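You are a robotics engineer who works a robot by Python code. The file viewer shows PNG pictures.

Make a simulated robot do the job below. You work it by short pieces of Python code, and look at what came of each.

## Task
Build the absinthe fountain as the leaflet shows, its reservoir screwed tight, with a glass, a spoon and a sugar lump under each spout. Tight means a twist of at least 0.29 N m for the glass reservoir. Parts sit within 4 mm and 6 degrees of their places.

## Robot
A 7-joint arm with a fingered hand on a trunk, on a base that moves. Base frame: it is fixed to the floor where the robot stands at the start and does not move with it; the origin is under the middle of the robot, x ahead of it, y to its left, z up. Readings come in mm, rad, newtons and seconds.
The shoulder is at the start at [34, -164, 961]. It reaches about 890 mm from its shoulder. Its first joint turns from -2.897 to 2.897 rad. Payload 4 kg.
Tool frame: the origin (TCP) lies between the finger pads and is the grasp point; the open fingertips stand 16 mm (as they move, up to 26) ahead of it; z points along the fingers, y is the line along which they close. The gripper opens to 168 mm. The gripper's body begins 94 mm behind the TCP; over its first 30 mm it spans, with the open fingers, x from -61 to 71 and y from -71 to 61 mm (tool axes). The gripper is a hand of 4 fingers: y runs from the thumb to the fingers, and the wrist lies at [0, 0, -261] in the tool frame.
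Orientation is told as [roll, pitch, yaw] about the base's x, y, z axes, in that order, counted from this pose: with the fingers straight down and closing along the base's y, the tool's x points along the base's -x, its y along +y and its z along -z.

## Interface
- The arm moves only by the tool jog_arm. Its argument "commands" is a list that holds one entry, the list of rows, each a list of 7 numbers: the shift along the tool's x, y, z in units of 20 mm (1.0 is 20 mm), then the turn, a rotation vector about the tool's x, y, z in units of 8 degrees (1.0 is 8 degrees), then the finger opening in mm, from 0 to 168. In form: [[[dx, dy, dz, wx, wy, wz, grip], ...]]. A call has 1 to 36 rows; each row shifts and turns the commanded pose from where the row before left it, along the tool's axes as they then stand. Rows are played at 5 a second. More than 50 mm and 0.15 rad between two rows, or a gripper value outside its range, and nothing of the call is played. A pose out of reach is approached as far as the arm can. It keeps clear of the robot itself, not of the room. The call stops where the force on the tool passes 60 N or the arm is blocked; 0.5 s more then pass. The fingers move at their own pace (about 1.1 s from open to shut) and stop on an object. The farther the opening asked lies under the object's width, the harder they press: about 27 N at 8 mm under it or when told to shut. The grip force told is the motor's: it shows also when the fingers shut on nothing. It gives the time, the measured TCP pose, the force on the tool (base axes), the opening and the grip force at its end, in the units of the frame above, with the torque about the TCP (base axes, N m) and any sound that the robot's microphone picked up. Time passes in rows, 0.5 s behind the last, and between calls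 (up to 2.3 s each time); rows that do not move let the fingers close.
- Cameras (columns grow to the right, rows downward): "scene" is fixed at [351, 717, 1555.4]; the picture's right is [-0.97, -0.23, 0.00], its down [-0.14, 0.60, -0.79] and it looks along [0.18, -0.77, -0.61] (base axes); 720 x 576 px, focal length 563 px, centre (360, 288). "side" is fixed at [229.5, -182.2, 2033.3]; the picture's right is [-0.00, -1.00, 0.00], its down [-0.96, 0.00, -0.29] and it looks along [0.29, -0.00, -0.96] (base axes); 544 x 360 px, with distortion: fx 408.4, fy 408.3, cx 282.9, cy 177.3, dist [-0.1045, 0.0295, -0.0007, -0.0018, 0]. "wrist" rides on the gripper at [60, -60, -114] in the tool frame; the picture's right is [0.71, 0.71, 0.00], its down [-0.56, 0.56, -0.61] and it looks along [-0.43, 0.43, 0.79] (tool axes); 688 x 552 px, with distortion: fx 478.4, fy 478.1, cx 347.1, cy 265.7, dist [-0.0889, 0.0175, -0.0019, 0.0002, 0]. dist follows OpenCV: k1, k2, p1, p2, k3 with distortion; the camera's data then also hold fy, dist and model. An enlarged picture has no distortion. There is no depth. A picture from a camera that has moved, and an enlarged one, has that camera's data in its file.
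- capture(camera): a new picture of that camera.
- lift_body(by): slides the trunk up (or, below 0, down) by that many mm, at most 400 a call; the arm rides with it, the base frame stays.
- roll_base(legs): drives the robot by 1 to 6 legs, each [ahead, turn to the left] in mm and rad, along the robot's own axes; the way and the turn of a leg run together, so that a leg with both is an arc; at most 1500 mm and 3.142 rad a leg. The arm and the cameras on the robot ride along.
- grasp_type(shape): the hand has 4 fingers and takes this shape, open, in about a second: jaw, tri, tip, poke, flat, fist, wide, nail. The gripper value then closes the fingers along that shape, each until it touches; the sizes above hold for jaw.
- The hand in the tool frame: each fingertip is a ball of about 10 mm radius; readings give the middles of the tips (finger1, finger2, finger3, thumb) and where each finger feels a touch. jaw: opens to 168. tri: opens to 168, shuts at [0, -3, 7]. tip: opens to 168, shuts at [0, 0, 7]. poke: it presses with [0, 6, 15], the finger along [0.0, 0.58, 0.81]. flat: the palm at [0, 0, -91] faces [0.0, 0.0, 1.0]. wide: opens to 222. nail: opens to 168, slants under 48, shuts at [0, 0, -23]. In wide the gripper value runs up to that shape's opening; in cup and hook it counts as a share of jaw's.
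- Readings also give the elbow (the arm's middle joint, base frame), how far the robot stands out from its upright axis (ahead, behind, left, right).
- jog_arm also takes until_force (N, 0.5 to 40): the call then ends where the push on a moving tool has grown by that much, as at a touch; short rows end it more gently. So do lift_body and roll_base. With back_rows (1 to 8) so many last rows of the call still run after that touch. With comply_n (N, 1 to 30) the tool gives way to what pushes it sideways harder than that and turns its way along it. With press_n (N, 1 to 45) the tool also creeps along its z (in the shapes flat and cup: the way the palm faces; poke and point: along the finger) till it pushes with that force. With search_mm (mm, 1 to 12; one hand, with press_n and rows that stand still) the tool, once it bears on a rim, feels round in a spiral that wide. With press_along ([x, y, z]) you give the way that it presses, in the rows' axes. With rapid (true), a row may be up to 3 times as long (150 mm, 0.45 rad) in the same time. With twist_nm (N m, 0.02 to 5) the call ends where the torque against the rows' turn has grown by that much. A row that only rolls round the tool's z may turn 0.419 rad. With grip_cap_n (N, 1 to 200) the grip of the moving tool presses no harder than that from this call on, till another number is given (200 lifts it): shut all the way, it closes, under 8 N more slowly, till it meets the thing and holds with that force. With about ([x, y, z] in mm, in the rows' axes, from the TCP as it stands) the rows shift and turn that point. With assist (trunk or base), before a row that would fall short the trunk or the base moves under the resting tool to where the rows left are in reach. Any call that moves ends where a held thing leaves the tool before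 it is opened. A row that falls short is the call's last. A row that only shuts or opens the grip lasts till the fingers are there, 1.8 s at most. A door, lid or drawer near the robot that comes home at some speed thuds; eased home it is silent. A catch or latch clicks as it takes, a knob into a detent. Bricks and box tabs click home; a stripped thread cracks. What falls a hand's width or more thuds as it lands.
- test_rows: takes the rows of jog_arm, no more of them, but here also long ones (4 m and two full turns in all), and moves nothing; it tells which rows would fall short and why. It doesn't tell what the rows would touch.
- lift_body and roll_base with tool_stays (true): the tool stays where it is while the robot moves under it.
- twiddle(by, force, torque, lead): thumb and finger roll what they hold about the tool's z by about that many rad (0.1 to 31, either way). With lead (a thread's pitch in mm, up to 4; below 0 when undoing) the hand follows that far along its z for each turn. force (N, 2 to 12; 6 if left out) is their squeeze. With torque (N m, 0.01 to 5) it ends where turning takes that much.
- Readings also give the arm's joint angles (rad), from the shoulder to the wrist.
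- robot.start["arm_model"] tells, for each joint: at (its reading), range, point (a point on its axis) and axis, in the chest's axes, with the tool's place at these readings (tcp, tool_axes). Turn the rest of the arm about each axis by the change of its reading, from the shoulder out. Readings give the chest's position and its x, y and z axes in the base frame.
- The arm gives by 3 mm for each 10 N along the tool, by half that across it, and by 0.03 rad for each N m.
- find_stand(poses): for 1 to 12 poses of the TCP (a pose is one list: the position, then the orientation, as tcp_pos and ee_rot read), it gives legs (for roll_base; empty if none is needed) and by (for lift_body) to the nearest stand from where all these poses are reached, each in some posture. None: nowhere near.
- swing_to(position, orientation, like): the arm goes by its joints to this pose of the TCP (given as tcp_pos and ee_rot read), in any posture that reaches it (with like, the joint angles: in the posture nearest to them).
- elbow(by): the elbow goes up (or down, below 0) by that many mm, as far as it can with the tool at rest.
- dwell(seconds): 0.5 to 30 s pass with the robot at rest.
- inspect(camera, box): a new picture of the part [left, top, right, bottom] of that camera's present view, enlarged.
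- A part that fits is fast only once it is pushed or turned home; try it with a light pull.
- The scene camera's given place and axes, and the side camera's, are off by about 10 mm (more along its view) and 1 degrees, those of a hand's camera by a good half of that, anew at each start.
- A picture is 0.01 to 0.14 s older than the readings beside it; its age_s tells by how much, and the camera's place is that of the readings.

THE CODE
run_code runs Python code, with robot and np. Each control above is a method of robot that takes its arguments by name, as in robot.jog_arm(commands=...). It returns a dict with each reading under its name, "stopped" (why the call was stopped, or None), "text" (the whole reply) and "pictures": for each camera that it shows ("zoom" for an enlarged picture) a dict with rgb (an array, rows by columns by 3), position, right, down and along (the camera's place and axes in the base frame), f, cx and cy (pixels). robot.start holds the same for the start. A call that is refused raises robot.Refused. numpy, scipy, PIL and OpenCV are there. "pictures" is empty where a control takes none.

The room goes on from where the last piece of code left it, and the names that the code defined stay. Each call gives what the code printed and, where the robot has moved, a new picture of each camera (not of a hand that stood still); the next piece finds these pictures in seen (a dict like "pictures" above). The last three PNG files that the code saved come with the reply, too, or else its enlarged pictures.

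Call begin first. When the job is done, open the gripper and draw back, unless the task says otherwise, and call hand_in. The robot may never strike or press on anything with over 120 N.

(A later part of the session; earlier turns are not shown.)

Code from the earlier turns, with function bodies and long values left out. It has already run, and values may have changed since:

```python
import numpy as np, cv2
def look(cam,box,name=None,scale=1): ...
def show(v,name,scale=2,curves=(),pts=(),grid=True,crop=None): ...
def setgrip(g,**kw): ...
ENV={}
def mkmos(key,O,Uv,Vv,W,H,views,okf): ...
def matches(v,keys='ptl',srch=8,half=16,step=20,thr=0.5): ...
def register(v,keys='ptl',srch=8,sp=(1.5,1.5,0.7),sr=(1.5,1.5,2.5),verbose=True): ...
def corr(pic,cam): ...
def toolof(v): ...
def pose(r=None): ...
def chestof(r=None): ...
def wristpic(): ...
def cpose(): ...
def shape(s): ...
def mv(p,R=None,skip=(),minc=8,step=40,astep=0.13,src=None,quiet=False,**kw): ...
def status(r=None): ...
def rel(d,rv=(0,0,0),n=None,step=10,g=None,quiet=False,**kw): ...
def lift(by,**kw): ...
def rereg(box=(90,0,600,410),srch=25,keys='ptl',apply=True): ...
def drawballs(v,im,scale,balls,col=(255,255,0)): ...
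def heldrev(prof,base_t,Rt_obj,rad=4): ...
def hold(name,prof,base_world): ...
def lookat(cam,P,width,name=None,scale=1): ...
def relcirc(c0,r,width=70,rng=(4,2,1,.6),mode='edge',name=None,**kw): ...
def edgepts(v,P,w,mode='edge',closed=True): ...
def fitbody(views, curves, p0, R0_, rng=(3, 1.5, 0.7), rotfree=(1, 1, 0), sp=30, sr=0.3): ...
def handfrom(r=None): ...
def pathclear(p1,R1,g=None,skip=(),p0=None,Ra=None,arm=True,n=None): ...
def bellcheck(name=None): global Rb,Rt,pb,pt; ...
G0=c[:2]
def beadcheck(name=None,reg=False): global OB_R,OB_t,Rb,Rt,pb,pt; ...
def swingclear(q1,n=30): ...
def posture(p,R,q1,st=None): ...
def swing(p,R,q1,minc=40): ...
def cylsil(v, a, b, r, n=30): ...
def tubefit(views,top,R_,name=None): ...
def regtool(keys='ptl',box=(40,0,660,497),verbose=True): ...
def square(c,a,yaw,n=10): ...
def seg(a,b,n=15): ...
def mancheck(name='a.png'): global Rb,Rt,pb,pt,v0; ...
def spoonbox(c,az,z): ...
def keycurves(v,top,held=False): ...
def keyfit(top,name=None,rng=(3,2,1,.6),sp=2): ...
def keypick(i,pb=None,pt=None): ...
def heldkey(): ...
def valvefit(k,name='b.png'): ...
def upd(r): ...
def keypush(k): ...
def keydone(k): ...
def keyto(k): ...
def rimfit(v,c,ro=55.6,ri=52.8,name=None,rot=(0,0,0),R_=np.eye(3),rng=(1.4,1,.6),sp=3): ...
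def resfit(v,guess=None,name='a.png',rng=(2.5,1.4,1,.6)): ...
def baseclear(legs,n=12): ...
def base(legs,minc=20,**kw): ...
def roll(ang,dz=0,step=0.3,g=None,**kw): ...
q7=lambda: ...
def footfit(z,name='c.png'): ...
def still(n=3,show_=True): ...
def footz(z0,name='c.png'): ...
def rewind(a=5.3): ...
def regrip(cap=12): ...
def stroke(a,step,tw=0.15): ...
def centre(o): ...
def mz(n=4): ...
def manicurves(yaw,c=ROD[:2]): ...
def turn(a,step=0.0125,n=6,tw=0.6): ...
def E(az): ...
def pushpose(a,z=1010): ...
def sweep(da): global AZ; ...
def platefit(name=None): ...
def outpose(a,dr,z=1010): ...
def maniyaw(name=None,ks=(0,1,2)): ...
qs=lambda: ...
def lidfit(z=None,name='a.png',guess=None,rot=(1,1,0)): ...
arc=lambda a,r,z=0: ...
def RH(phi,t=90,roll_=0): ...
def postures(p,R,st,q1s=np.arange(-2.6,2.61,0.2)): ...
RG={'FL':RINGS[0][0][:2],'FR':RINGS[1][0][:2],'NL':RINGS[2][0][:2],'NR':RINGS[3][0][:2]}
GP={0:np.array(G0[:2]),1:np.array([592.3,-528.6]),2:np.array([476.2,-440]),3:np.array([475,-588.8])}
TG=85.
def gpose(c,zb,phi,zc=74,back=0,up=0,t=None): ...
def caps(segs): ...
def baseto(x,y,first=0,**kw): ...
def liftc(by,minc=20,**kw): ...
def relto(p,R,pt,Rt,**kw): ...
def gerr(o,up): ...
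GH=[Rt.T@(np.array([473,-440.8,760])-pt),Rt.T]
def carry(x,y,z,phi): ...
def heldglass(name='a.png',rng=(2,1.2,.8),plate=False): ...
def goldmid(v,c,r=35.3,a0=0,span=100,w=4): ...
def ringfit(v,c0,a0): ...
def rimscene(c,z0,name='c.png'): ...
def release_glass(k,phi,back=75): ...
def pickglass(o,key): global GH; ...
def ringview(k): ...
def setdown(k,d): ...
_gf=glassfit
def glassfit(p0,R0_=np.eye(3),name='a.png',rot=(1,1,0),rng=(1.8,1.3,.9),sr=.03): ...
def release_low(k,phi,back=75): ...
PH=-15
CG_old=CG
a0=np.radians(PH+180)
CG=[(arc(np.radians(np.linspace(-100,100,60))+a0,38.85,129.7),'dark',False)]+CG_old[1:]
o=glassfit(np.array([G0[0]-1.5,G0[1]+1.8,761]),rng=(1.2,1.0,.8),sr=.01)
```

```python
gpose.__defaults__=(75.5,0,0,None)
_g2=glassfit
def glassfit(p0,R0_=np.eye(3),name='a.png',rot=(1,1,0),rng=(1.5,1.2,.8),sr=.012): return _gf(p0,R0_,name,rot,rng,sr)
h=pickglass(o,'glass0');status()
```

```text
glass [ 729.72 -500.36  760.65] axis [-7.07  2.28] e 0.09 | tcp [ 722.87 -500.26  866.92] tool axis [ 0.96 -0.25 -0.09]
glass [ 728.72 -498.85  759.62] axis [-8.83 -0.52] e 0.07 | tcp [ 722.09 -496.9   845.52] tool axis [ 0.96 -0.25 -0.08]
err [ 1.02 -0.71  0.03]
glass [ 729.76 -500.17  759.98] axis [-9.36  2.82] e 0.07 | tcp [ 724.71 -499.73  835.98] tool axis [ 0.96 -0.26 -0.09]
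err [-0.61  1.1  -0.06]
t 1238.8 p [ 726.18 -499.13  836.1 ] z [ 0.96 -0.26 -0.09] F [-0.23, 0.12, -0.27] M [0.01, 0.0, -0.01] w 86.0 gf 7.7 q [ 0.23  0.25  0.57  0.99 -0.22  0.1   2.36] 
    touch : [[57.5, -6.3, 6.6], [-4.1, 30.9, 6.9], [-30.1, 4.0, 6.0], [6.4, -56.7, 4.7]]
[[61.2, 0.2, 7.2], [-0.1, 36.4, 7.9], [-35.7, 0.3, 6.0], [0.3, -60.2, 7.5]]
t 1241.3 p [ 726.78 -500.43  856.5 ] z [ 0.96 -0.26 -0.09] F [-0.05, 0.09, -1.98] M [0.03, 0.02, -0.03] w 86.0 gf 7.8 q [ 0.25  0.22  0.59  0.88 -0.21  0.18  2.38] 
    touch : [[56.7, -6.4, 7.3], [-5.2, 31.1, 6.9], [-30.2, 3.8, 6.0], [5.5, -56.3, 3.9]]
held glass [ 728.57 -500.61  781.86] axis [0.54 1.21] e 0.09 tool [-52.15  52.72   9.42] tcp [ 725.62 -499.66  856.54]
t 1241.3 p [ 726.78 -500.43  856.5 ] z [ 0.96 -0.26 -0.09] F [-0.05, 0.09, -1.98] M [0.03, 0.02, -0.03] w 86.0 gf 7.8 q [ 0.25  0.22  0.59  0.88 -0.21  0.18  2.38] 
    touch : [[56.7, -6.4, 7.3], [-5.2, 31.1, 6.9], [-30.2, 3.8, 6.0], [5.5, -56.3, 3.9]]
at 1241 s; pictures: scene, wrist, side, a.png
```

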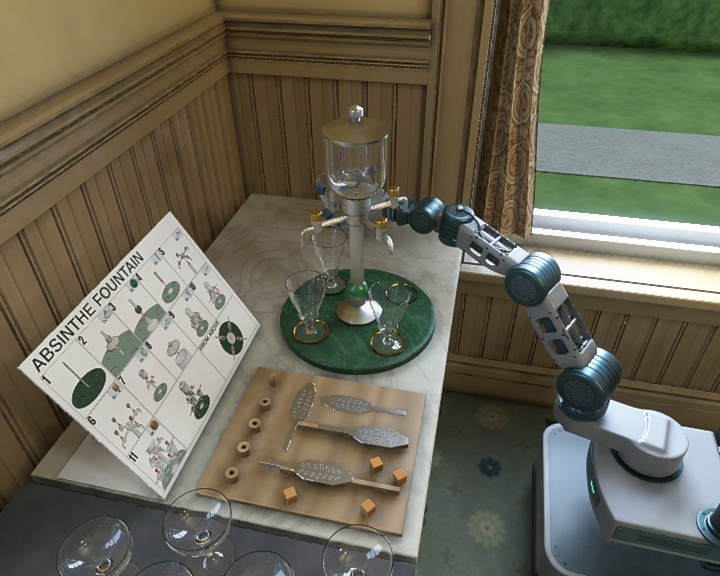

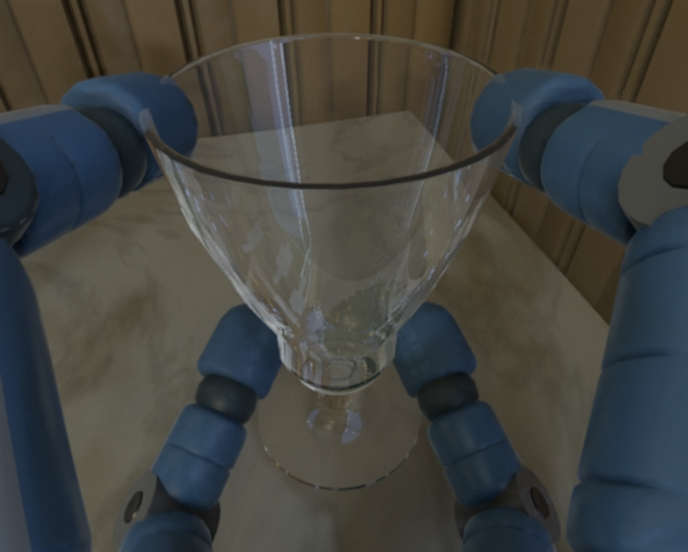

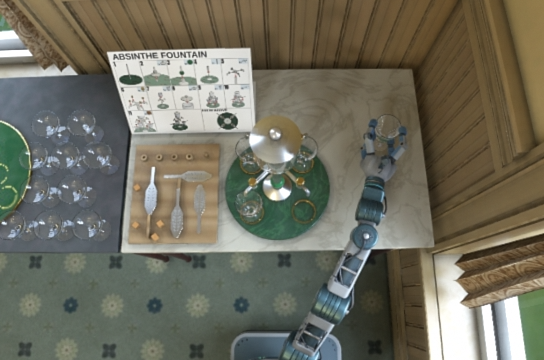

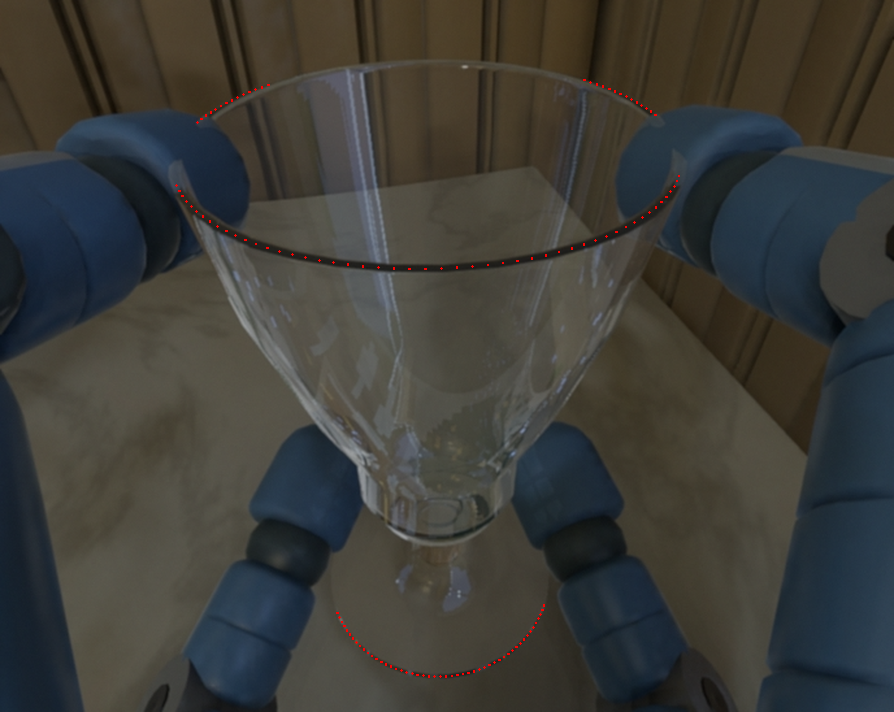

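```python
mv(*carry(620,-440,806,-12),quiet=True)
mv(*carry(490,-330,806,-4),quiet=True)
mv(*carry(RG['NR'][0]-3,RG['NR'][1],803,2),step=25);still(2)
h=heldglass('a.png',rng=(3,2,1.2,.8))
```

```text
t 1245.7 p [ 490.59 -249.51  878.7 ] z [ 1.    0.04 -0.08] F [0.3, 0.1, -1.9] M [-0.01, 0.0, 0.02] w 85.4 gf 8.5 q [ 0.06  0.45 -0.55  2.12 -0.55  0.09  2.36] 
    touch : [[56.3, -6.4, 6.6], [-3.8, 30.3, 7.4], [-29.6, 3.8, 5.5], [6.5, -57.3, 4.1]]
   clr [(25.0, 'plate', 'held', 1.0), (41.0, 'table', 'held', 1.0)]
t 1246.7 p [ 490.69 -249.51  879.2 ] z [ 1.    0.04 -0.08] F [-0.29, 0.09, -1.96] M [-0.04, 0.03, 0.0] w 85.1 gf 7.7 q [ 0.06  0.45 -0.55  2.11 -0.56  0.09  2.36] 
    touch : [[57.0, -6.5, 6.9], [-4.2, 30.9, 7.3], [-30.2, 4.0, 5.9], [5.8, -57.1, 3.7]]
held glass [ 491.93 -248.58  803.61] axis [-11.29   3.34] e 0.09 tool [-51.38  51.68   9.17] tcp [ 488.72 -248.4   876.99]
at 1247 s; pictures: scene, wrist, side, a.png
```

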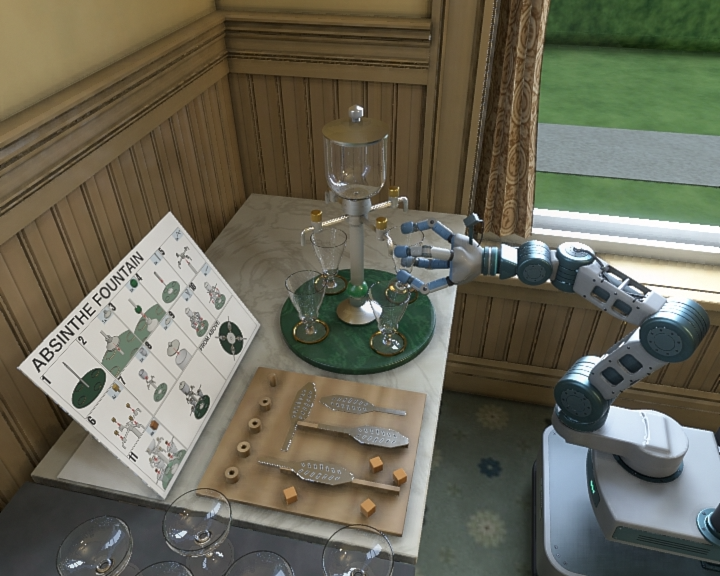

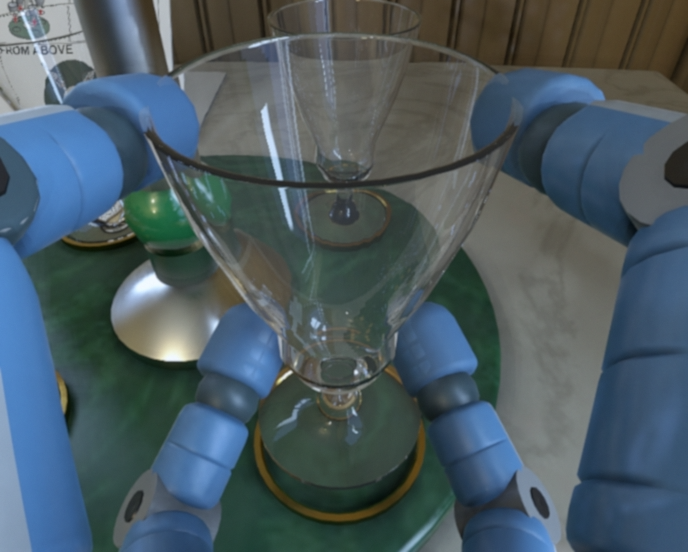

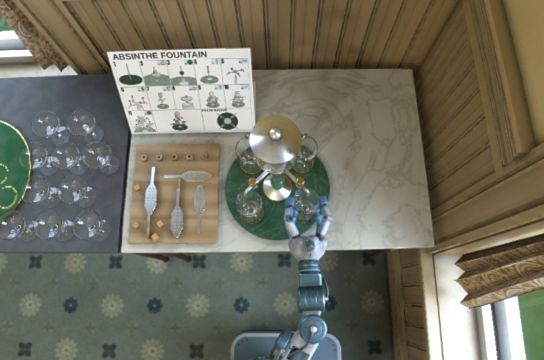

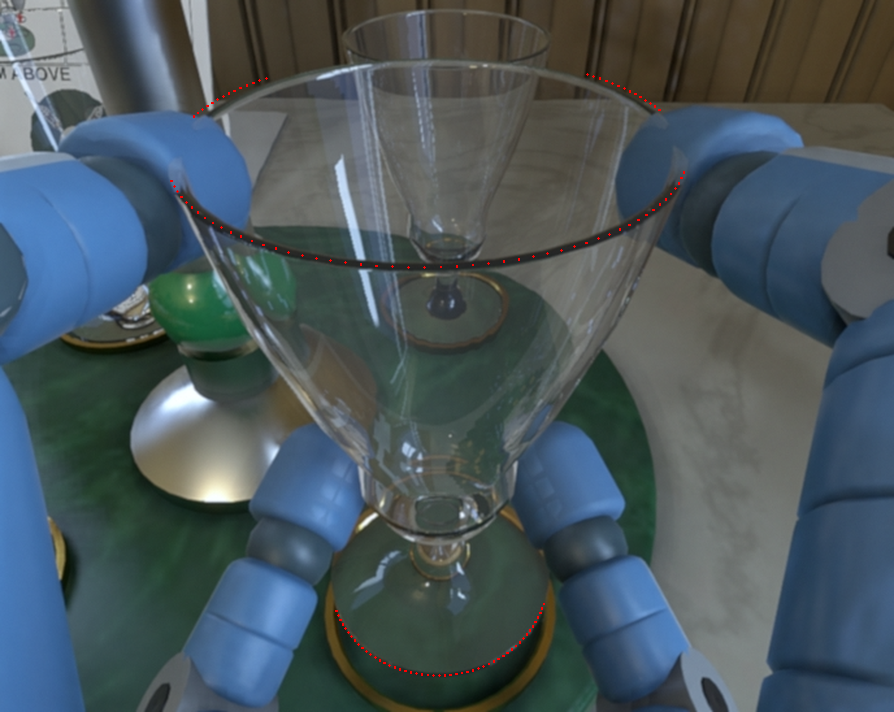

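```python
rel([2,0,-10],n=3,quiet=True);still(2)
heldglass.__defaults__=('a.png',(1.0,.8,.6),False)
p,R=pose();GH[0]=np.array([-51.7,52.2,9.6]);GH[1]=R.T
h,d=ringview('NR')
v=look('wrist',[30,0,660,505]);show(v,'b.png',1.3,h[5])
```

```text
t 1248.8 p [ 493.39 -248.11  869.  ] z [ 1.    0.04 -0.08] F [0.0, 0.1, -1.7] M [0.0, 0.0, 0.0] w 85.6 gf 8.3 q [ 0.06  0.46 -0.55  2.15 -0.55  0.06  2.34] 
    touch : [[56.5, -6.0, 6.6], [-3.9, 30.7, 6.9], [-30.3, 3.7, 6.1], [6.0, -55.9, 4.1]]
held glass [ 494.64 -249.34  795.67] axis [-11.08   6.08] e 0.10 tool [-51.25  51.85   9.38] tcp [ 491.22 -248.87  869.09]
ring [ 495.55 -249.51  780.33] n 60 width 2.85 res 0.04
foot to seat [ -0.1   -0.22 -15.94]
at 1249 s; pictures: scene, wrist, side, a.png, b.png
```

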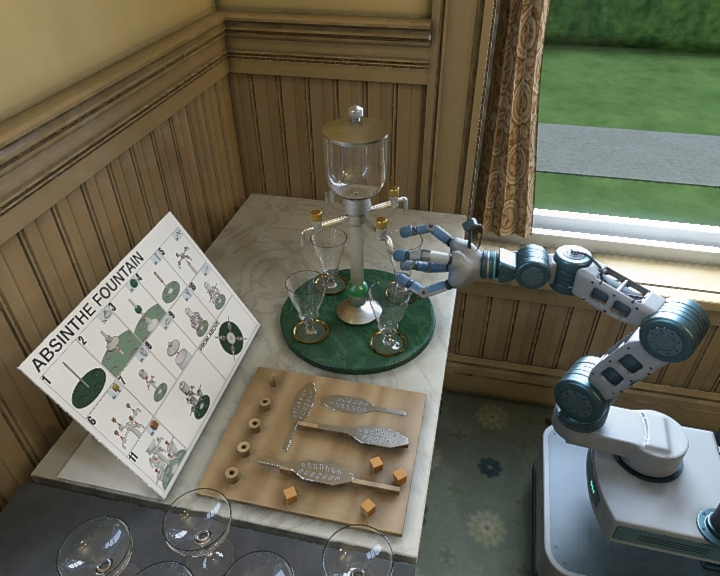

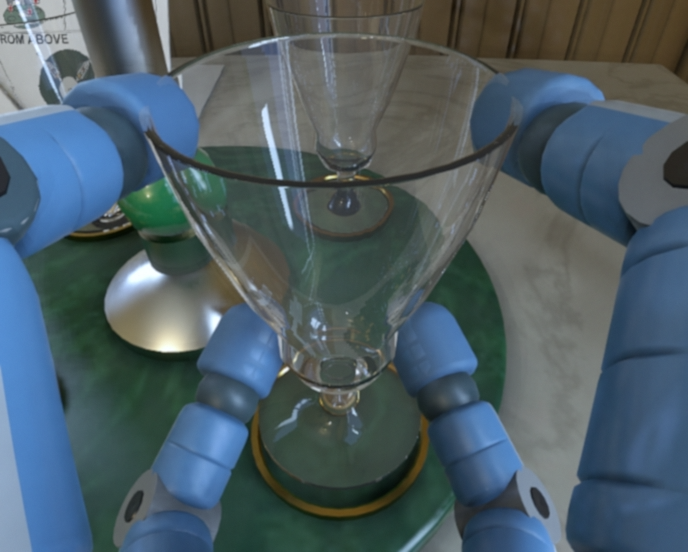

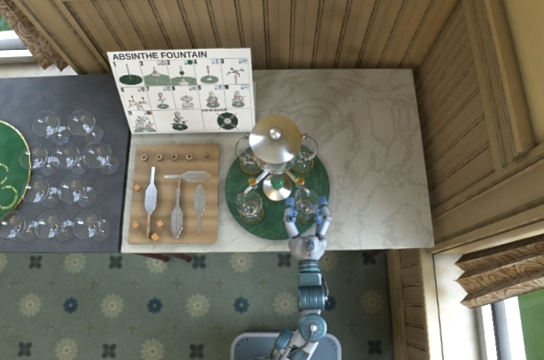

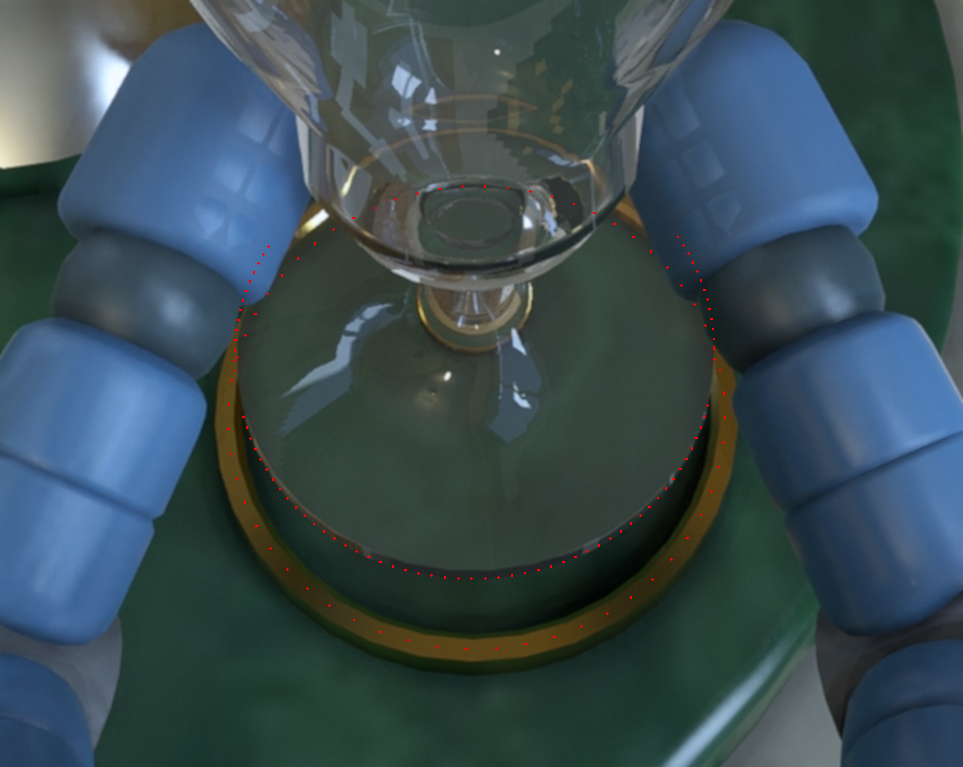

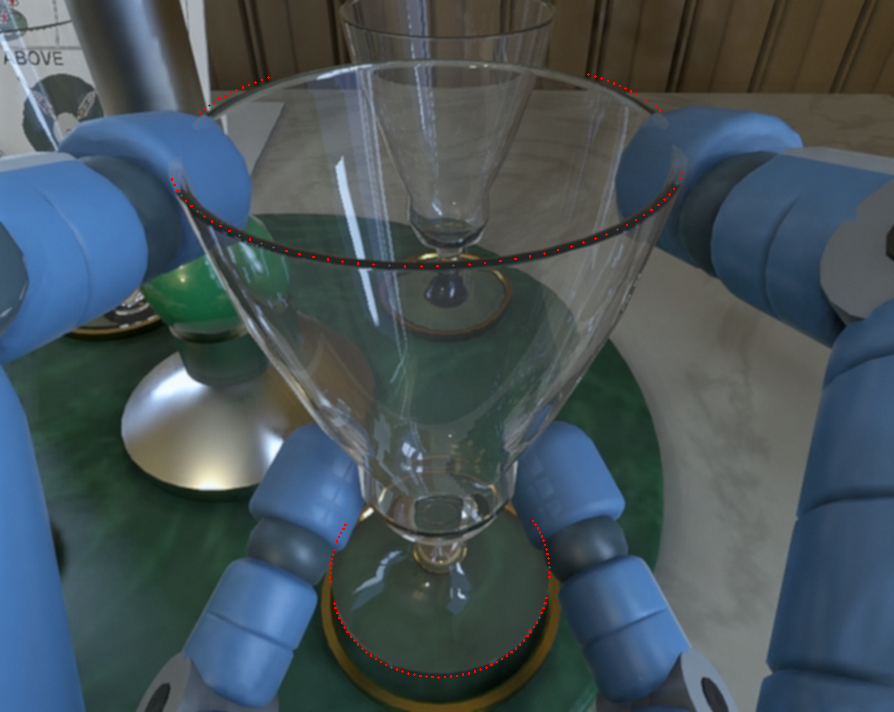

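```python
P=setdown('NR',d+[-0.5,0,0]);status()
```

```text
held glass [ 493.09 -249.04  787.07] axis [-11.4    6.37] e 0.06 tool [-50.97  51.72   9.11] tcp [ 489.91 -248.48  860.19]
ring [ 495.2  -248.84  779.74] n 46 width 2.90 res 0.05
foot to seat [ 1.11  0.15 -7.93]
t 1255.6 p [ 491.29 -248.51  851.8 ] z [ 1.    0.04 -0.08] F [0.06, -0.09, -1.79] M [0.03, 0.02, -0.01] w 85.8 gf 8.0 q [ 0.06  0.46 -0.56  2.21 -0.55  0.01  2.31] 
    touch : [[56.3, -5.9, 7.4], [-4.2, 31.1, 6.6], [-29.6, 3.6, 6.3], [7.7, -56.7, 4.3]]
t 1256.8 p [ 491.39 -248.61  851.5 ] z [ 1.    0.04 -0.08] F [-0.2, -0.8, 1.2] M [0.08, -0.06, -0.01] w 85.8 gf 8.5 q [ 0.06  0.46 -0.56  2.22 -0.55  0.01  2.31] STOP: stopped in row 4: the force on the tool changed by as much as was asked; the commanded pose now lies on the row's line, as far along as the tool got
    touch : [[56.8, -6.0, 6.9], [-3.6, 31.2, 6.6], [-30.2, 3.9, 6.8], [6.8, -56.6, 4.1]]
    stopped in row 4 : the force on the tool changed by as much as was asked; the commanded pose now lies on the row's line, as far along as the tool got
t 1257.9 p [ 491.29 -248.61  851.5 ] z [ 1.    0.04 -0.08] F [0.09, -0.42, -0.01] M [0.02, 0.0, -0.02] w 85.2 gf 8.4 q [ 0.06  0.46 -0.56  2.22 -0.55  0.01  2.31] 
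    touch : [[56.7, -5.8, 6.7], [-4.7, 31.7, 6.6], [-29.9, 4.1, 5.8], [6.3, -56.7, 3.6]]
held glass [ 495.07 -248.07  777.66] axis [-20.61   3.24] e 0.13 tool [-50.42  51.14   9.9 ] tcp [ 490.94 -247.67  850.04]
ring [ 496.72 -248.11  778.17] n 36 width 2.98 res 0.05
foot to seat [ 0.65 -0.1  -0.1 ]
rim (at ring distance) [ 495.88 -249.63  907.31] lateral [-1.37 -0.21] | at z0 [-1.46  0.38] e 0.16
t 1257.9 p [ 491.29 -248.61  851.5 ] z [ 1.    0.04 -0.08] F [0.09, -0.42, -0.01] M [0.02, 0.0, -0.02] w 85.2 gf 8.4 q [ 0.06  0.46 -0.56  2.22 -0.55  0.01  2.31] 
    touch : [[56.7, -5.8, 6.7], [-4.7, 31.7, 6.6], [-29.9, 4.1, 5.8], [6.3, -56.7, 3.6]]
at 1258 s; pictures: scene, wrist, side, a.png, c.png
```

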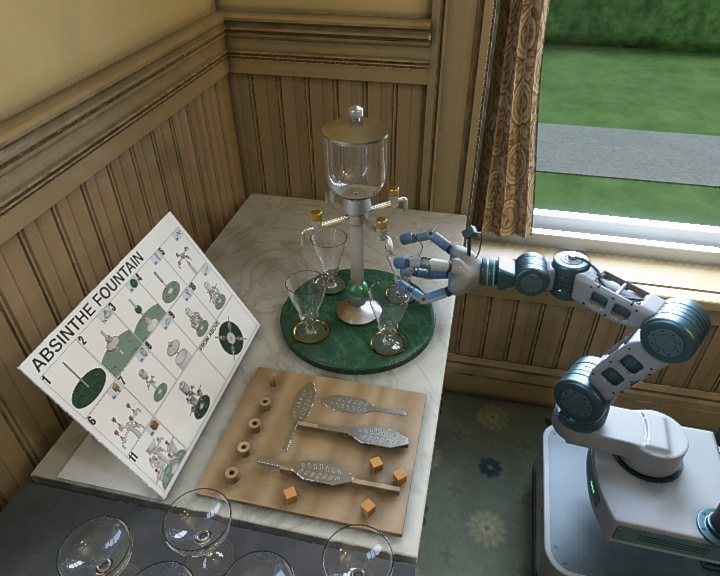

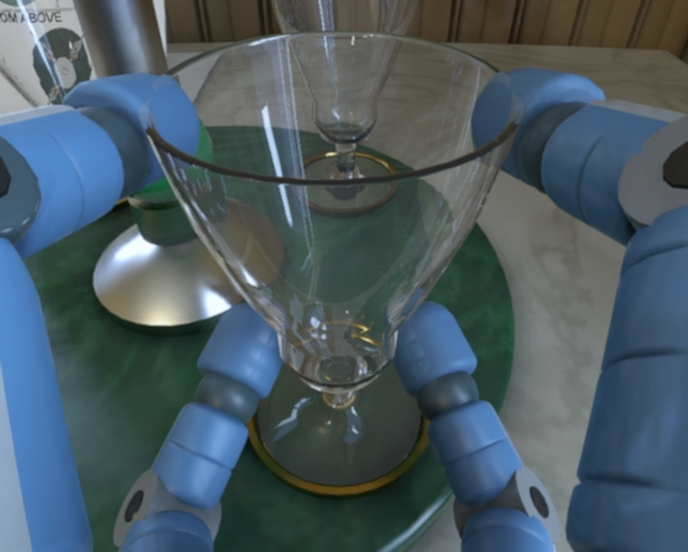

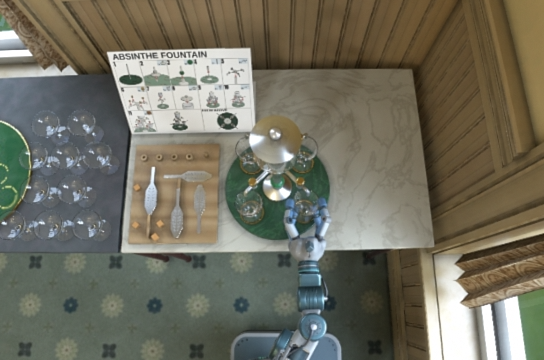

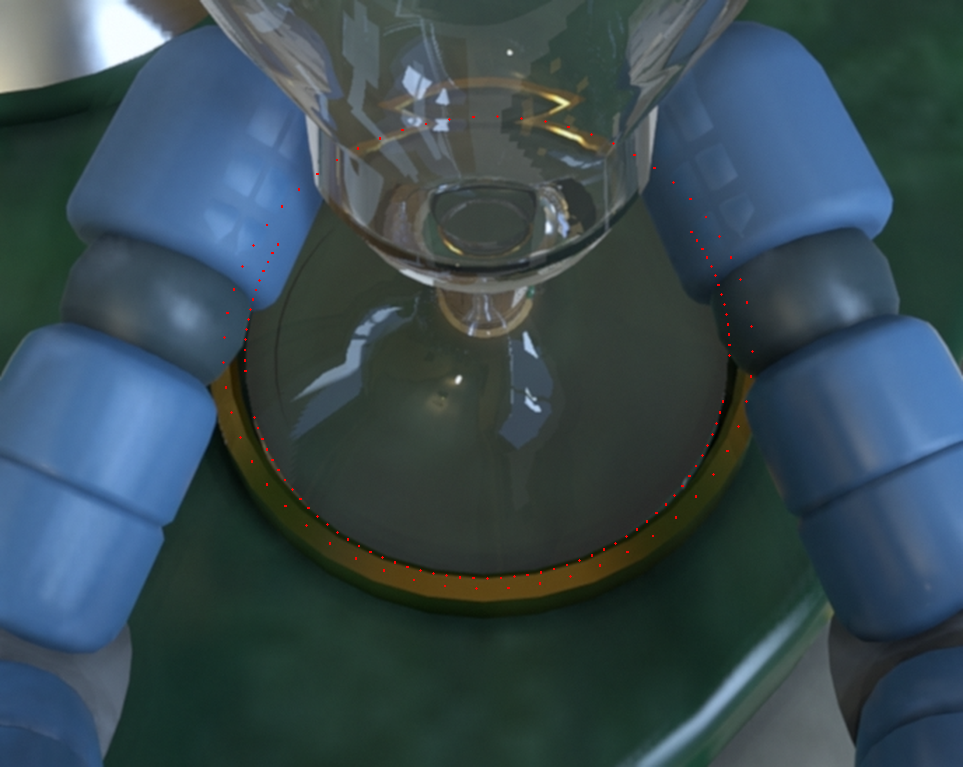

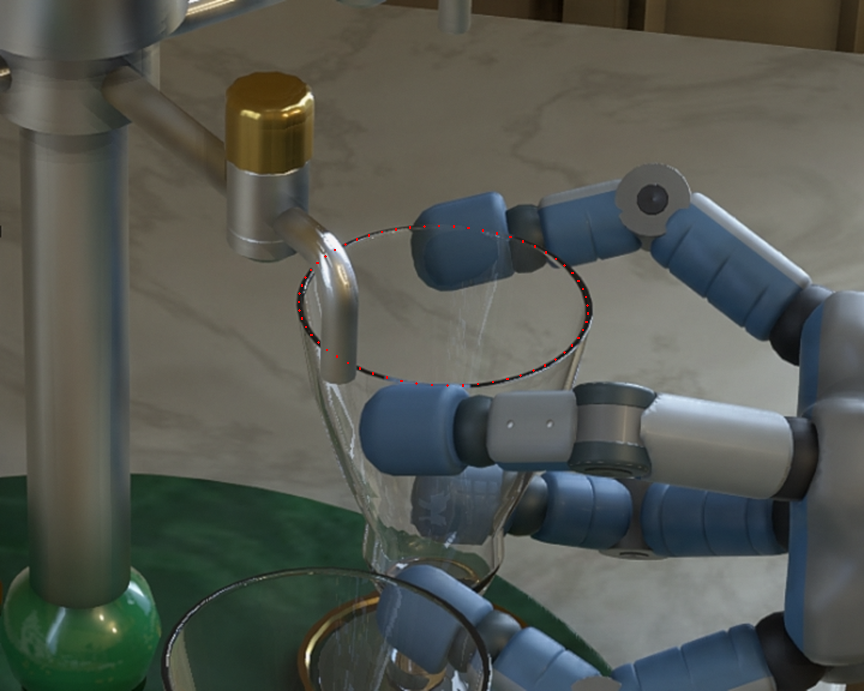

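```python
release_glass('NR',2)
for k in RG: rimscene(RG[k],907.7,name='c.png' if k=='NR' else None)
```

```text
-0.06443245307753151 [(13.9, 'gNR', 'f1t'), (22.2, 'plate', 'f2t'), (38.2, 'table', 'f2t'), (41.0, 'bell', 'f3t')]
t 1266.3 p [ 417.39 -251.    868.3 ] z [ 1.    0.04 -0.08] F [-0.2, -0.4, 0.7] M [-0.03, 0.0, 0.01] w 145.3 gf 0.0 q [ 0.27  0.41 -0.85  2.29 -0.73  0.18  2.44] 
   clr [(14.8, 'gNR', 'f1t', 0.14), (22.4, 'plate', 'f2t', 0.14)]
rim (at ring distance) [657.41 -83.28 907.77] lateral [1.6  0.62] | at z0 [1.64 0.53] e 0.10
rim (at ring distance) [ 659.7  -246.03  908.  ] lateral [0.36 0.12] | at z0 [ 0.5  -0.33] e 0.12
rim (at ring distance) [495.29 -86.96 907.88] lateral [1.58 0.29] | at z0 [1.62 0.07] e 0.13
rim (at ring distance) [ 495.95 -249.62  907.52] lateral [-1.3 -0.2] | at z0 [-1.34  0.07] e 0.13
at 1266 s; pictures: scene, wrist, side, c.png
```

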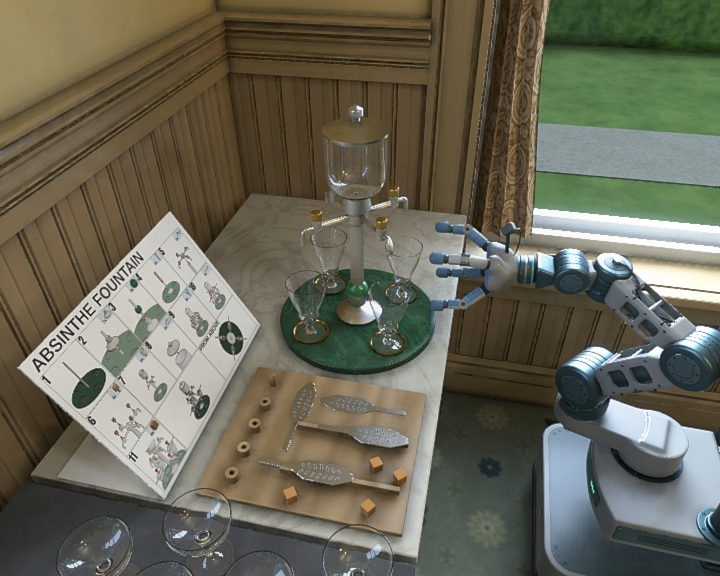

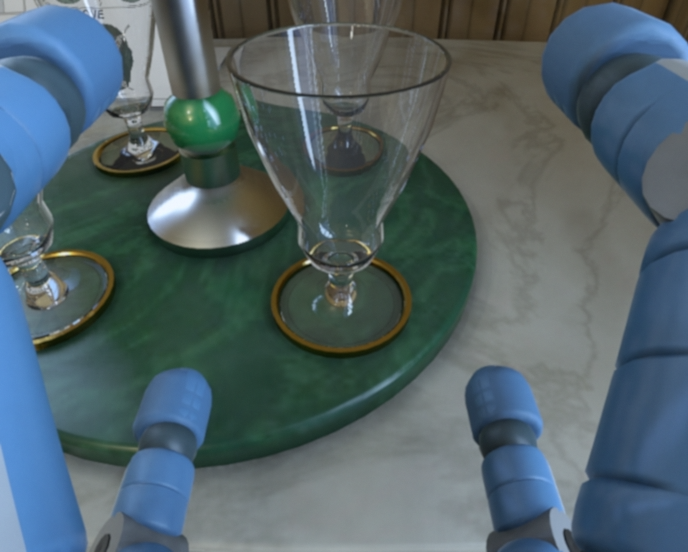

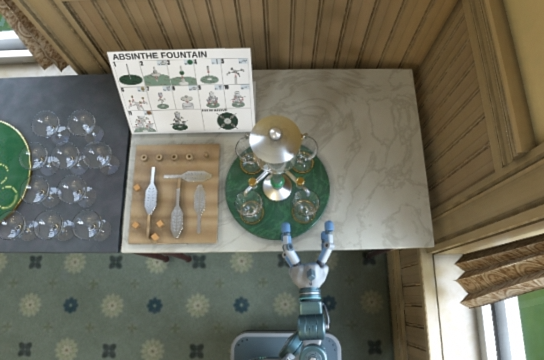

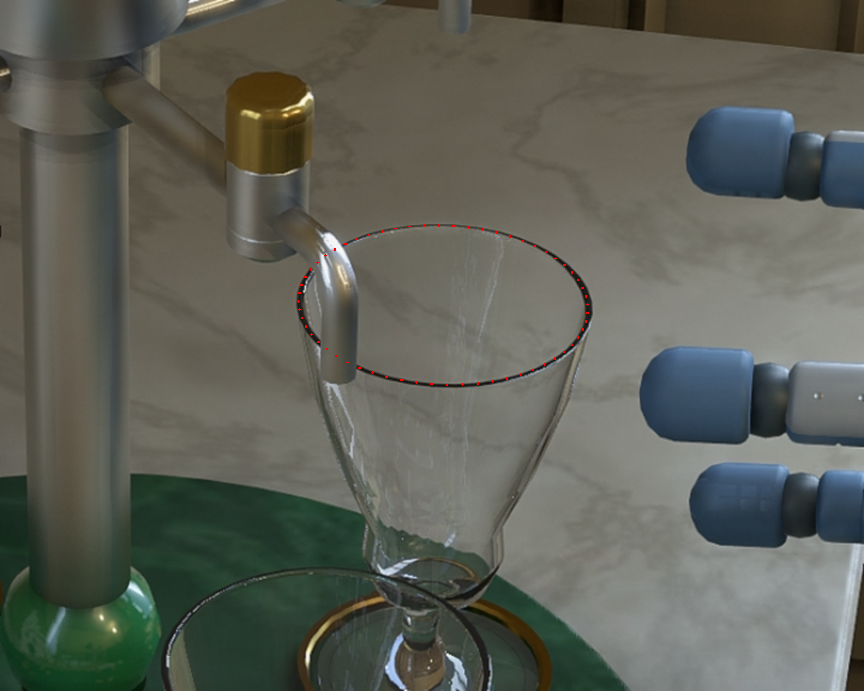

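```python
mv([370,-200,930],RH(5,80),quiet=True)
mv([400,60,960],RH(15,70),quiet=True)
setgrip(168);still(2)
v=look('wrist',[0,0,687,551]);show(v,'a.png',1.4)
print(ENV.keys())
```

```text
t 1270.5 p [401.12  60.59 959.6 ] z [ 0.91  0.25 -0.34] F [-0.11, -0.08, 0.17] M [-0.01, 0.01, 0.03] w 167.6 gf 0.1 q [-1.14  0.95 -0.27  1.34 -0.11  0.84  2.41] 
dict_keys(['table', 'table2', 'backwall', 'rightwall', 'leaflet', 'plate', 'rod', 'board', 'rail1', 'rail2', 'cube0', 'cube1', 'cube2', 'cube3', 'bell', 'bead', 'peg', 'tube', 'manifold', 'spA', 'spB', 'spC', 'spD', 'coupe0', 'coupe1', 'coupe2', 'coupe3', 'coupe4', 'coupe5', 'coupe6', 'coupe7', 'coupe8', 'coupe9', 'vkey3', 'vkey0', 'vkey2', 'vkey1', 'res', 'lid', 'keyposts', 'gFL', 'gFR', 'gNL', 'gNR'])
at 1271 s; pictures: scene, wrist, side, a.png
```

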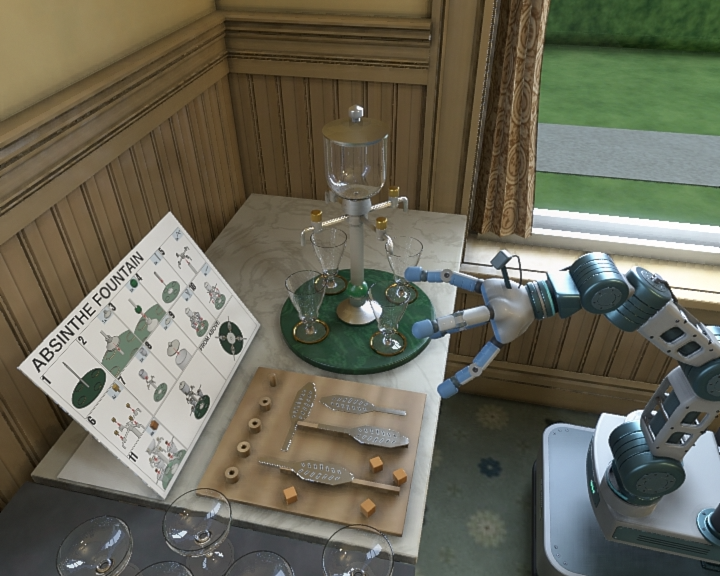

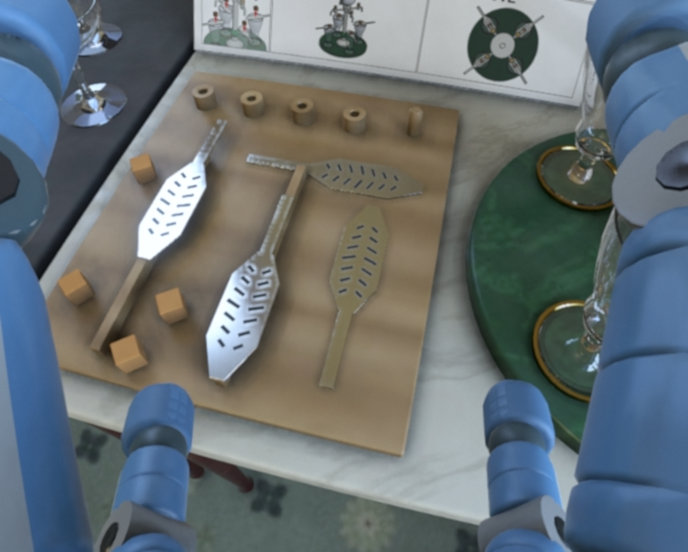

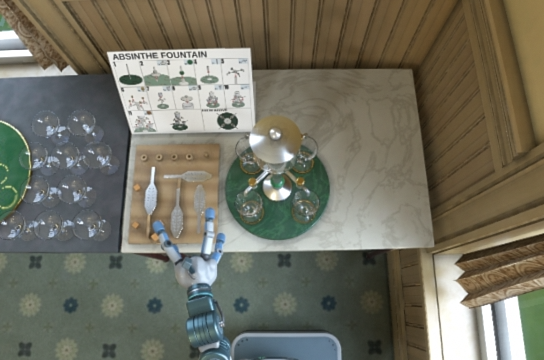

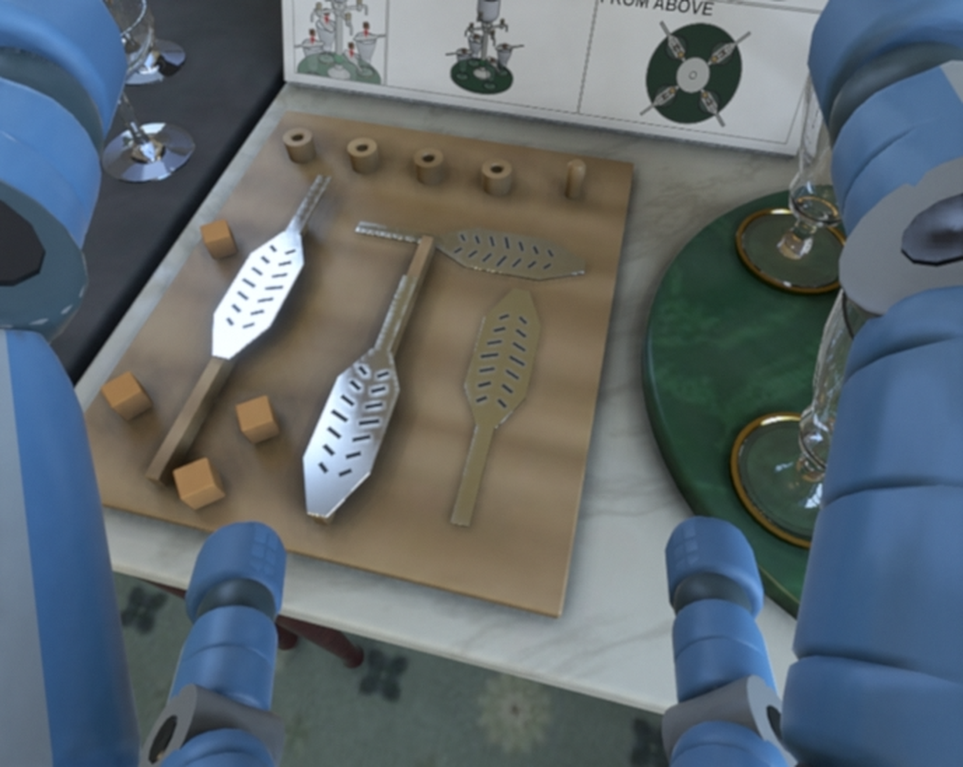

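```python
mv([560,110,930],RH(12,88),quiet=True);still(2)
v=look('wrist',[0,0,687,551]);show(v,'a.png',1.4)
```

```text
t 1272.6 p [559.27 108.27 930.3 ] z [ 0.98  0.21 -0.04] F [0.05, 0.06, 0.13] M [-0.01, -0.01, -0.01] w 167.6 gf 0.0 q [-1.19  0.89  0.16  1.3   0.09  0.15  2.34]
at 1273 s; pictures: scene, wrist, side, a.png
```

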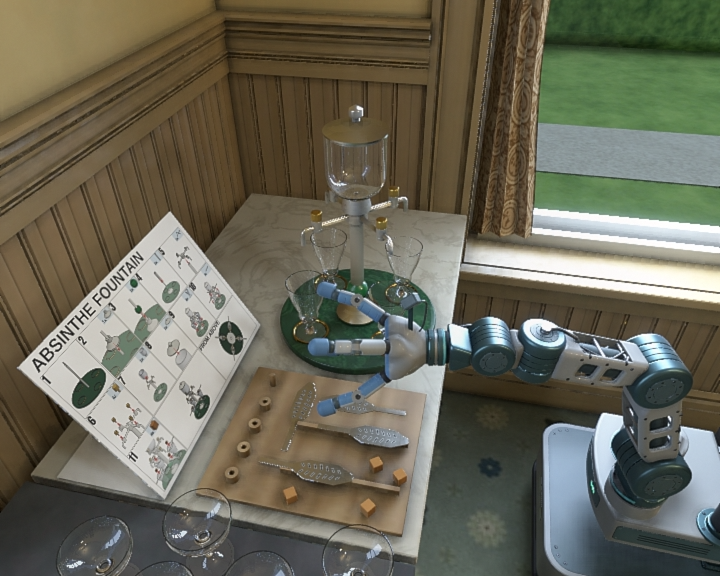

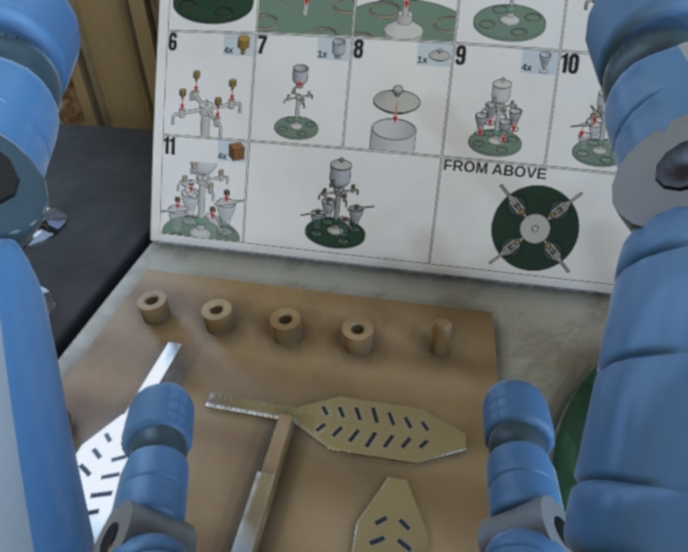

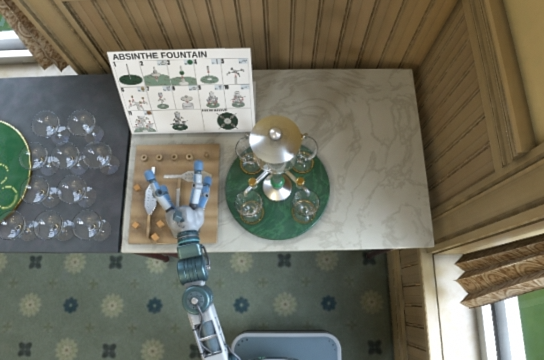

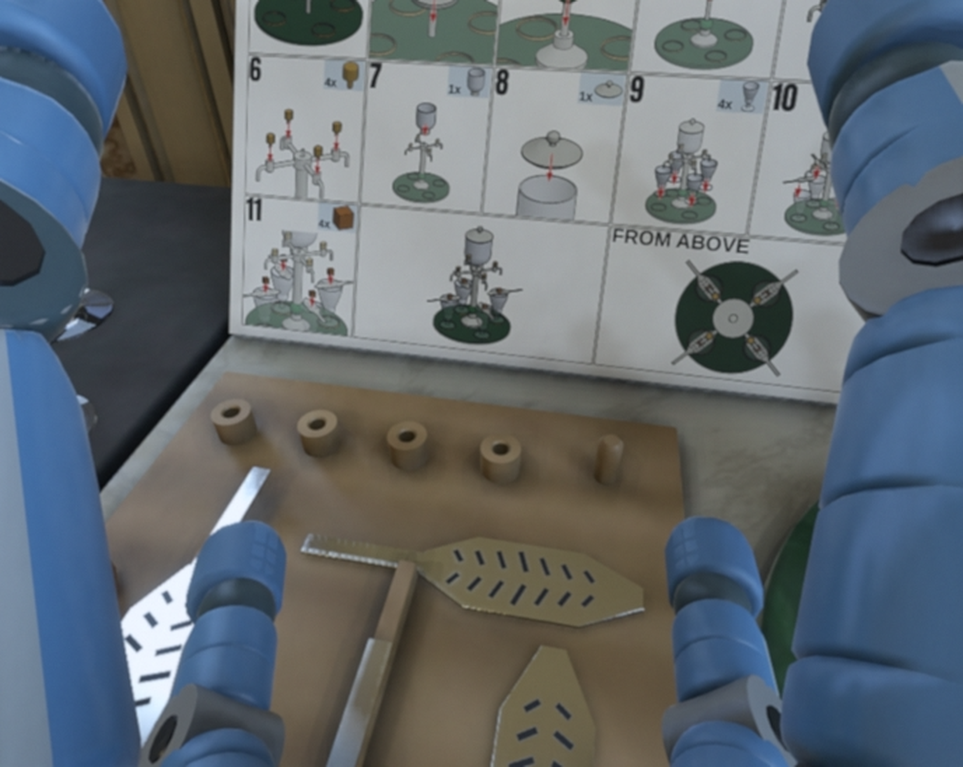

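```python
v=look('wrist',[470,165,610,277]);show(v,'a.png',1.4)
v=look('wrist',[140,130,280,242]);show(v,'b.png',1.4)
v=look('wrist',[195,330,485,551]);show(v,'c.png',1.6)
```

```text
at 1273 s; pictures: a.png, b.png, c.png
```

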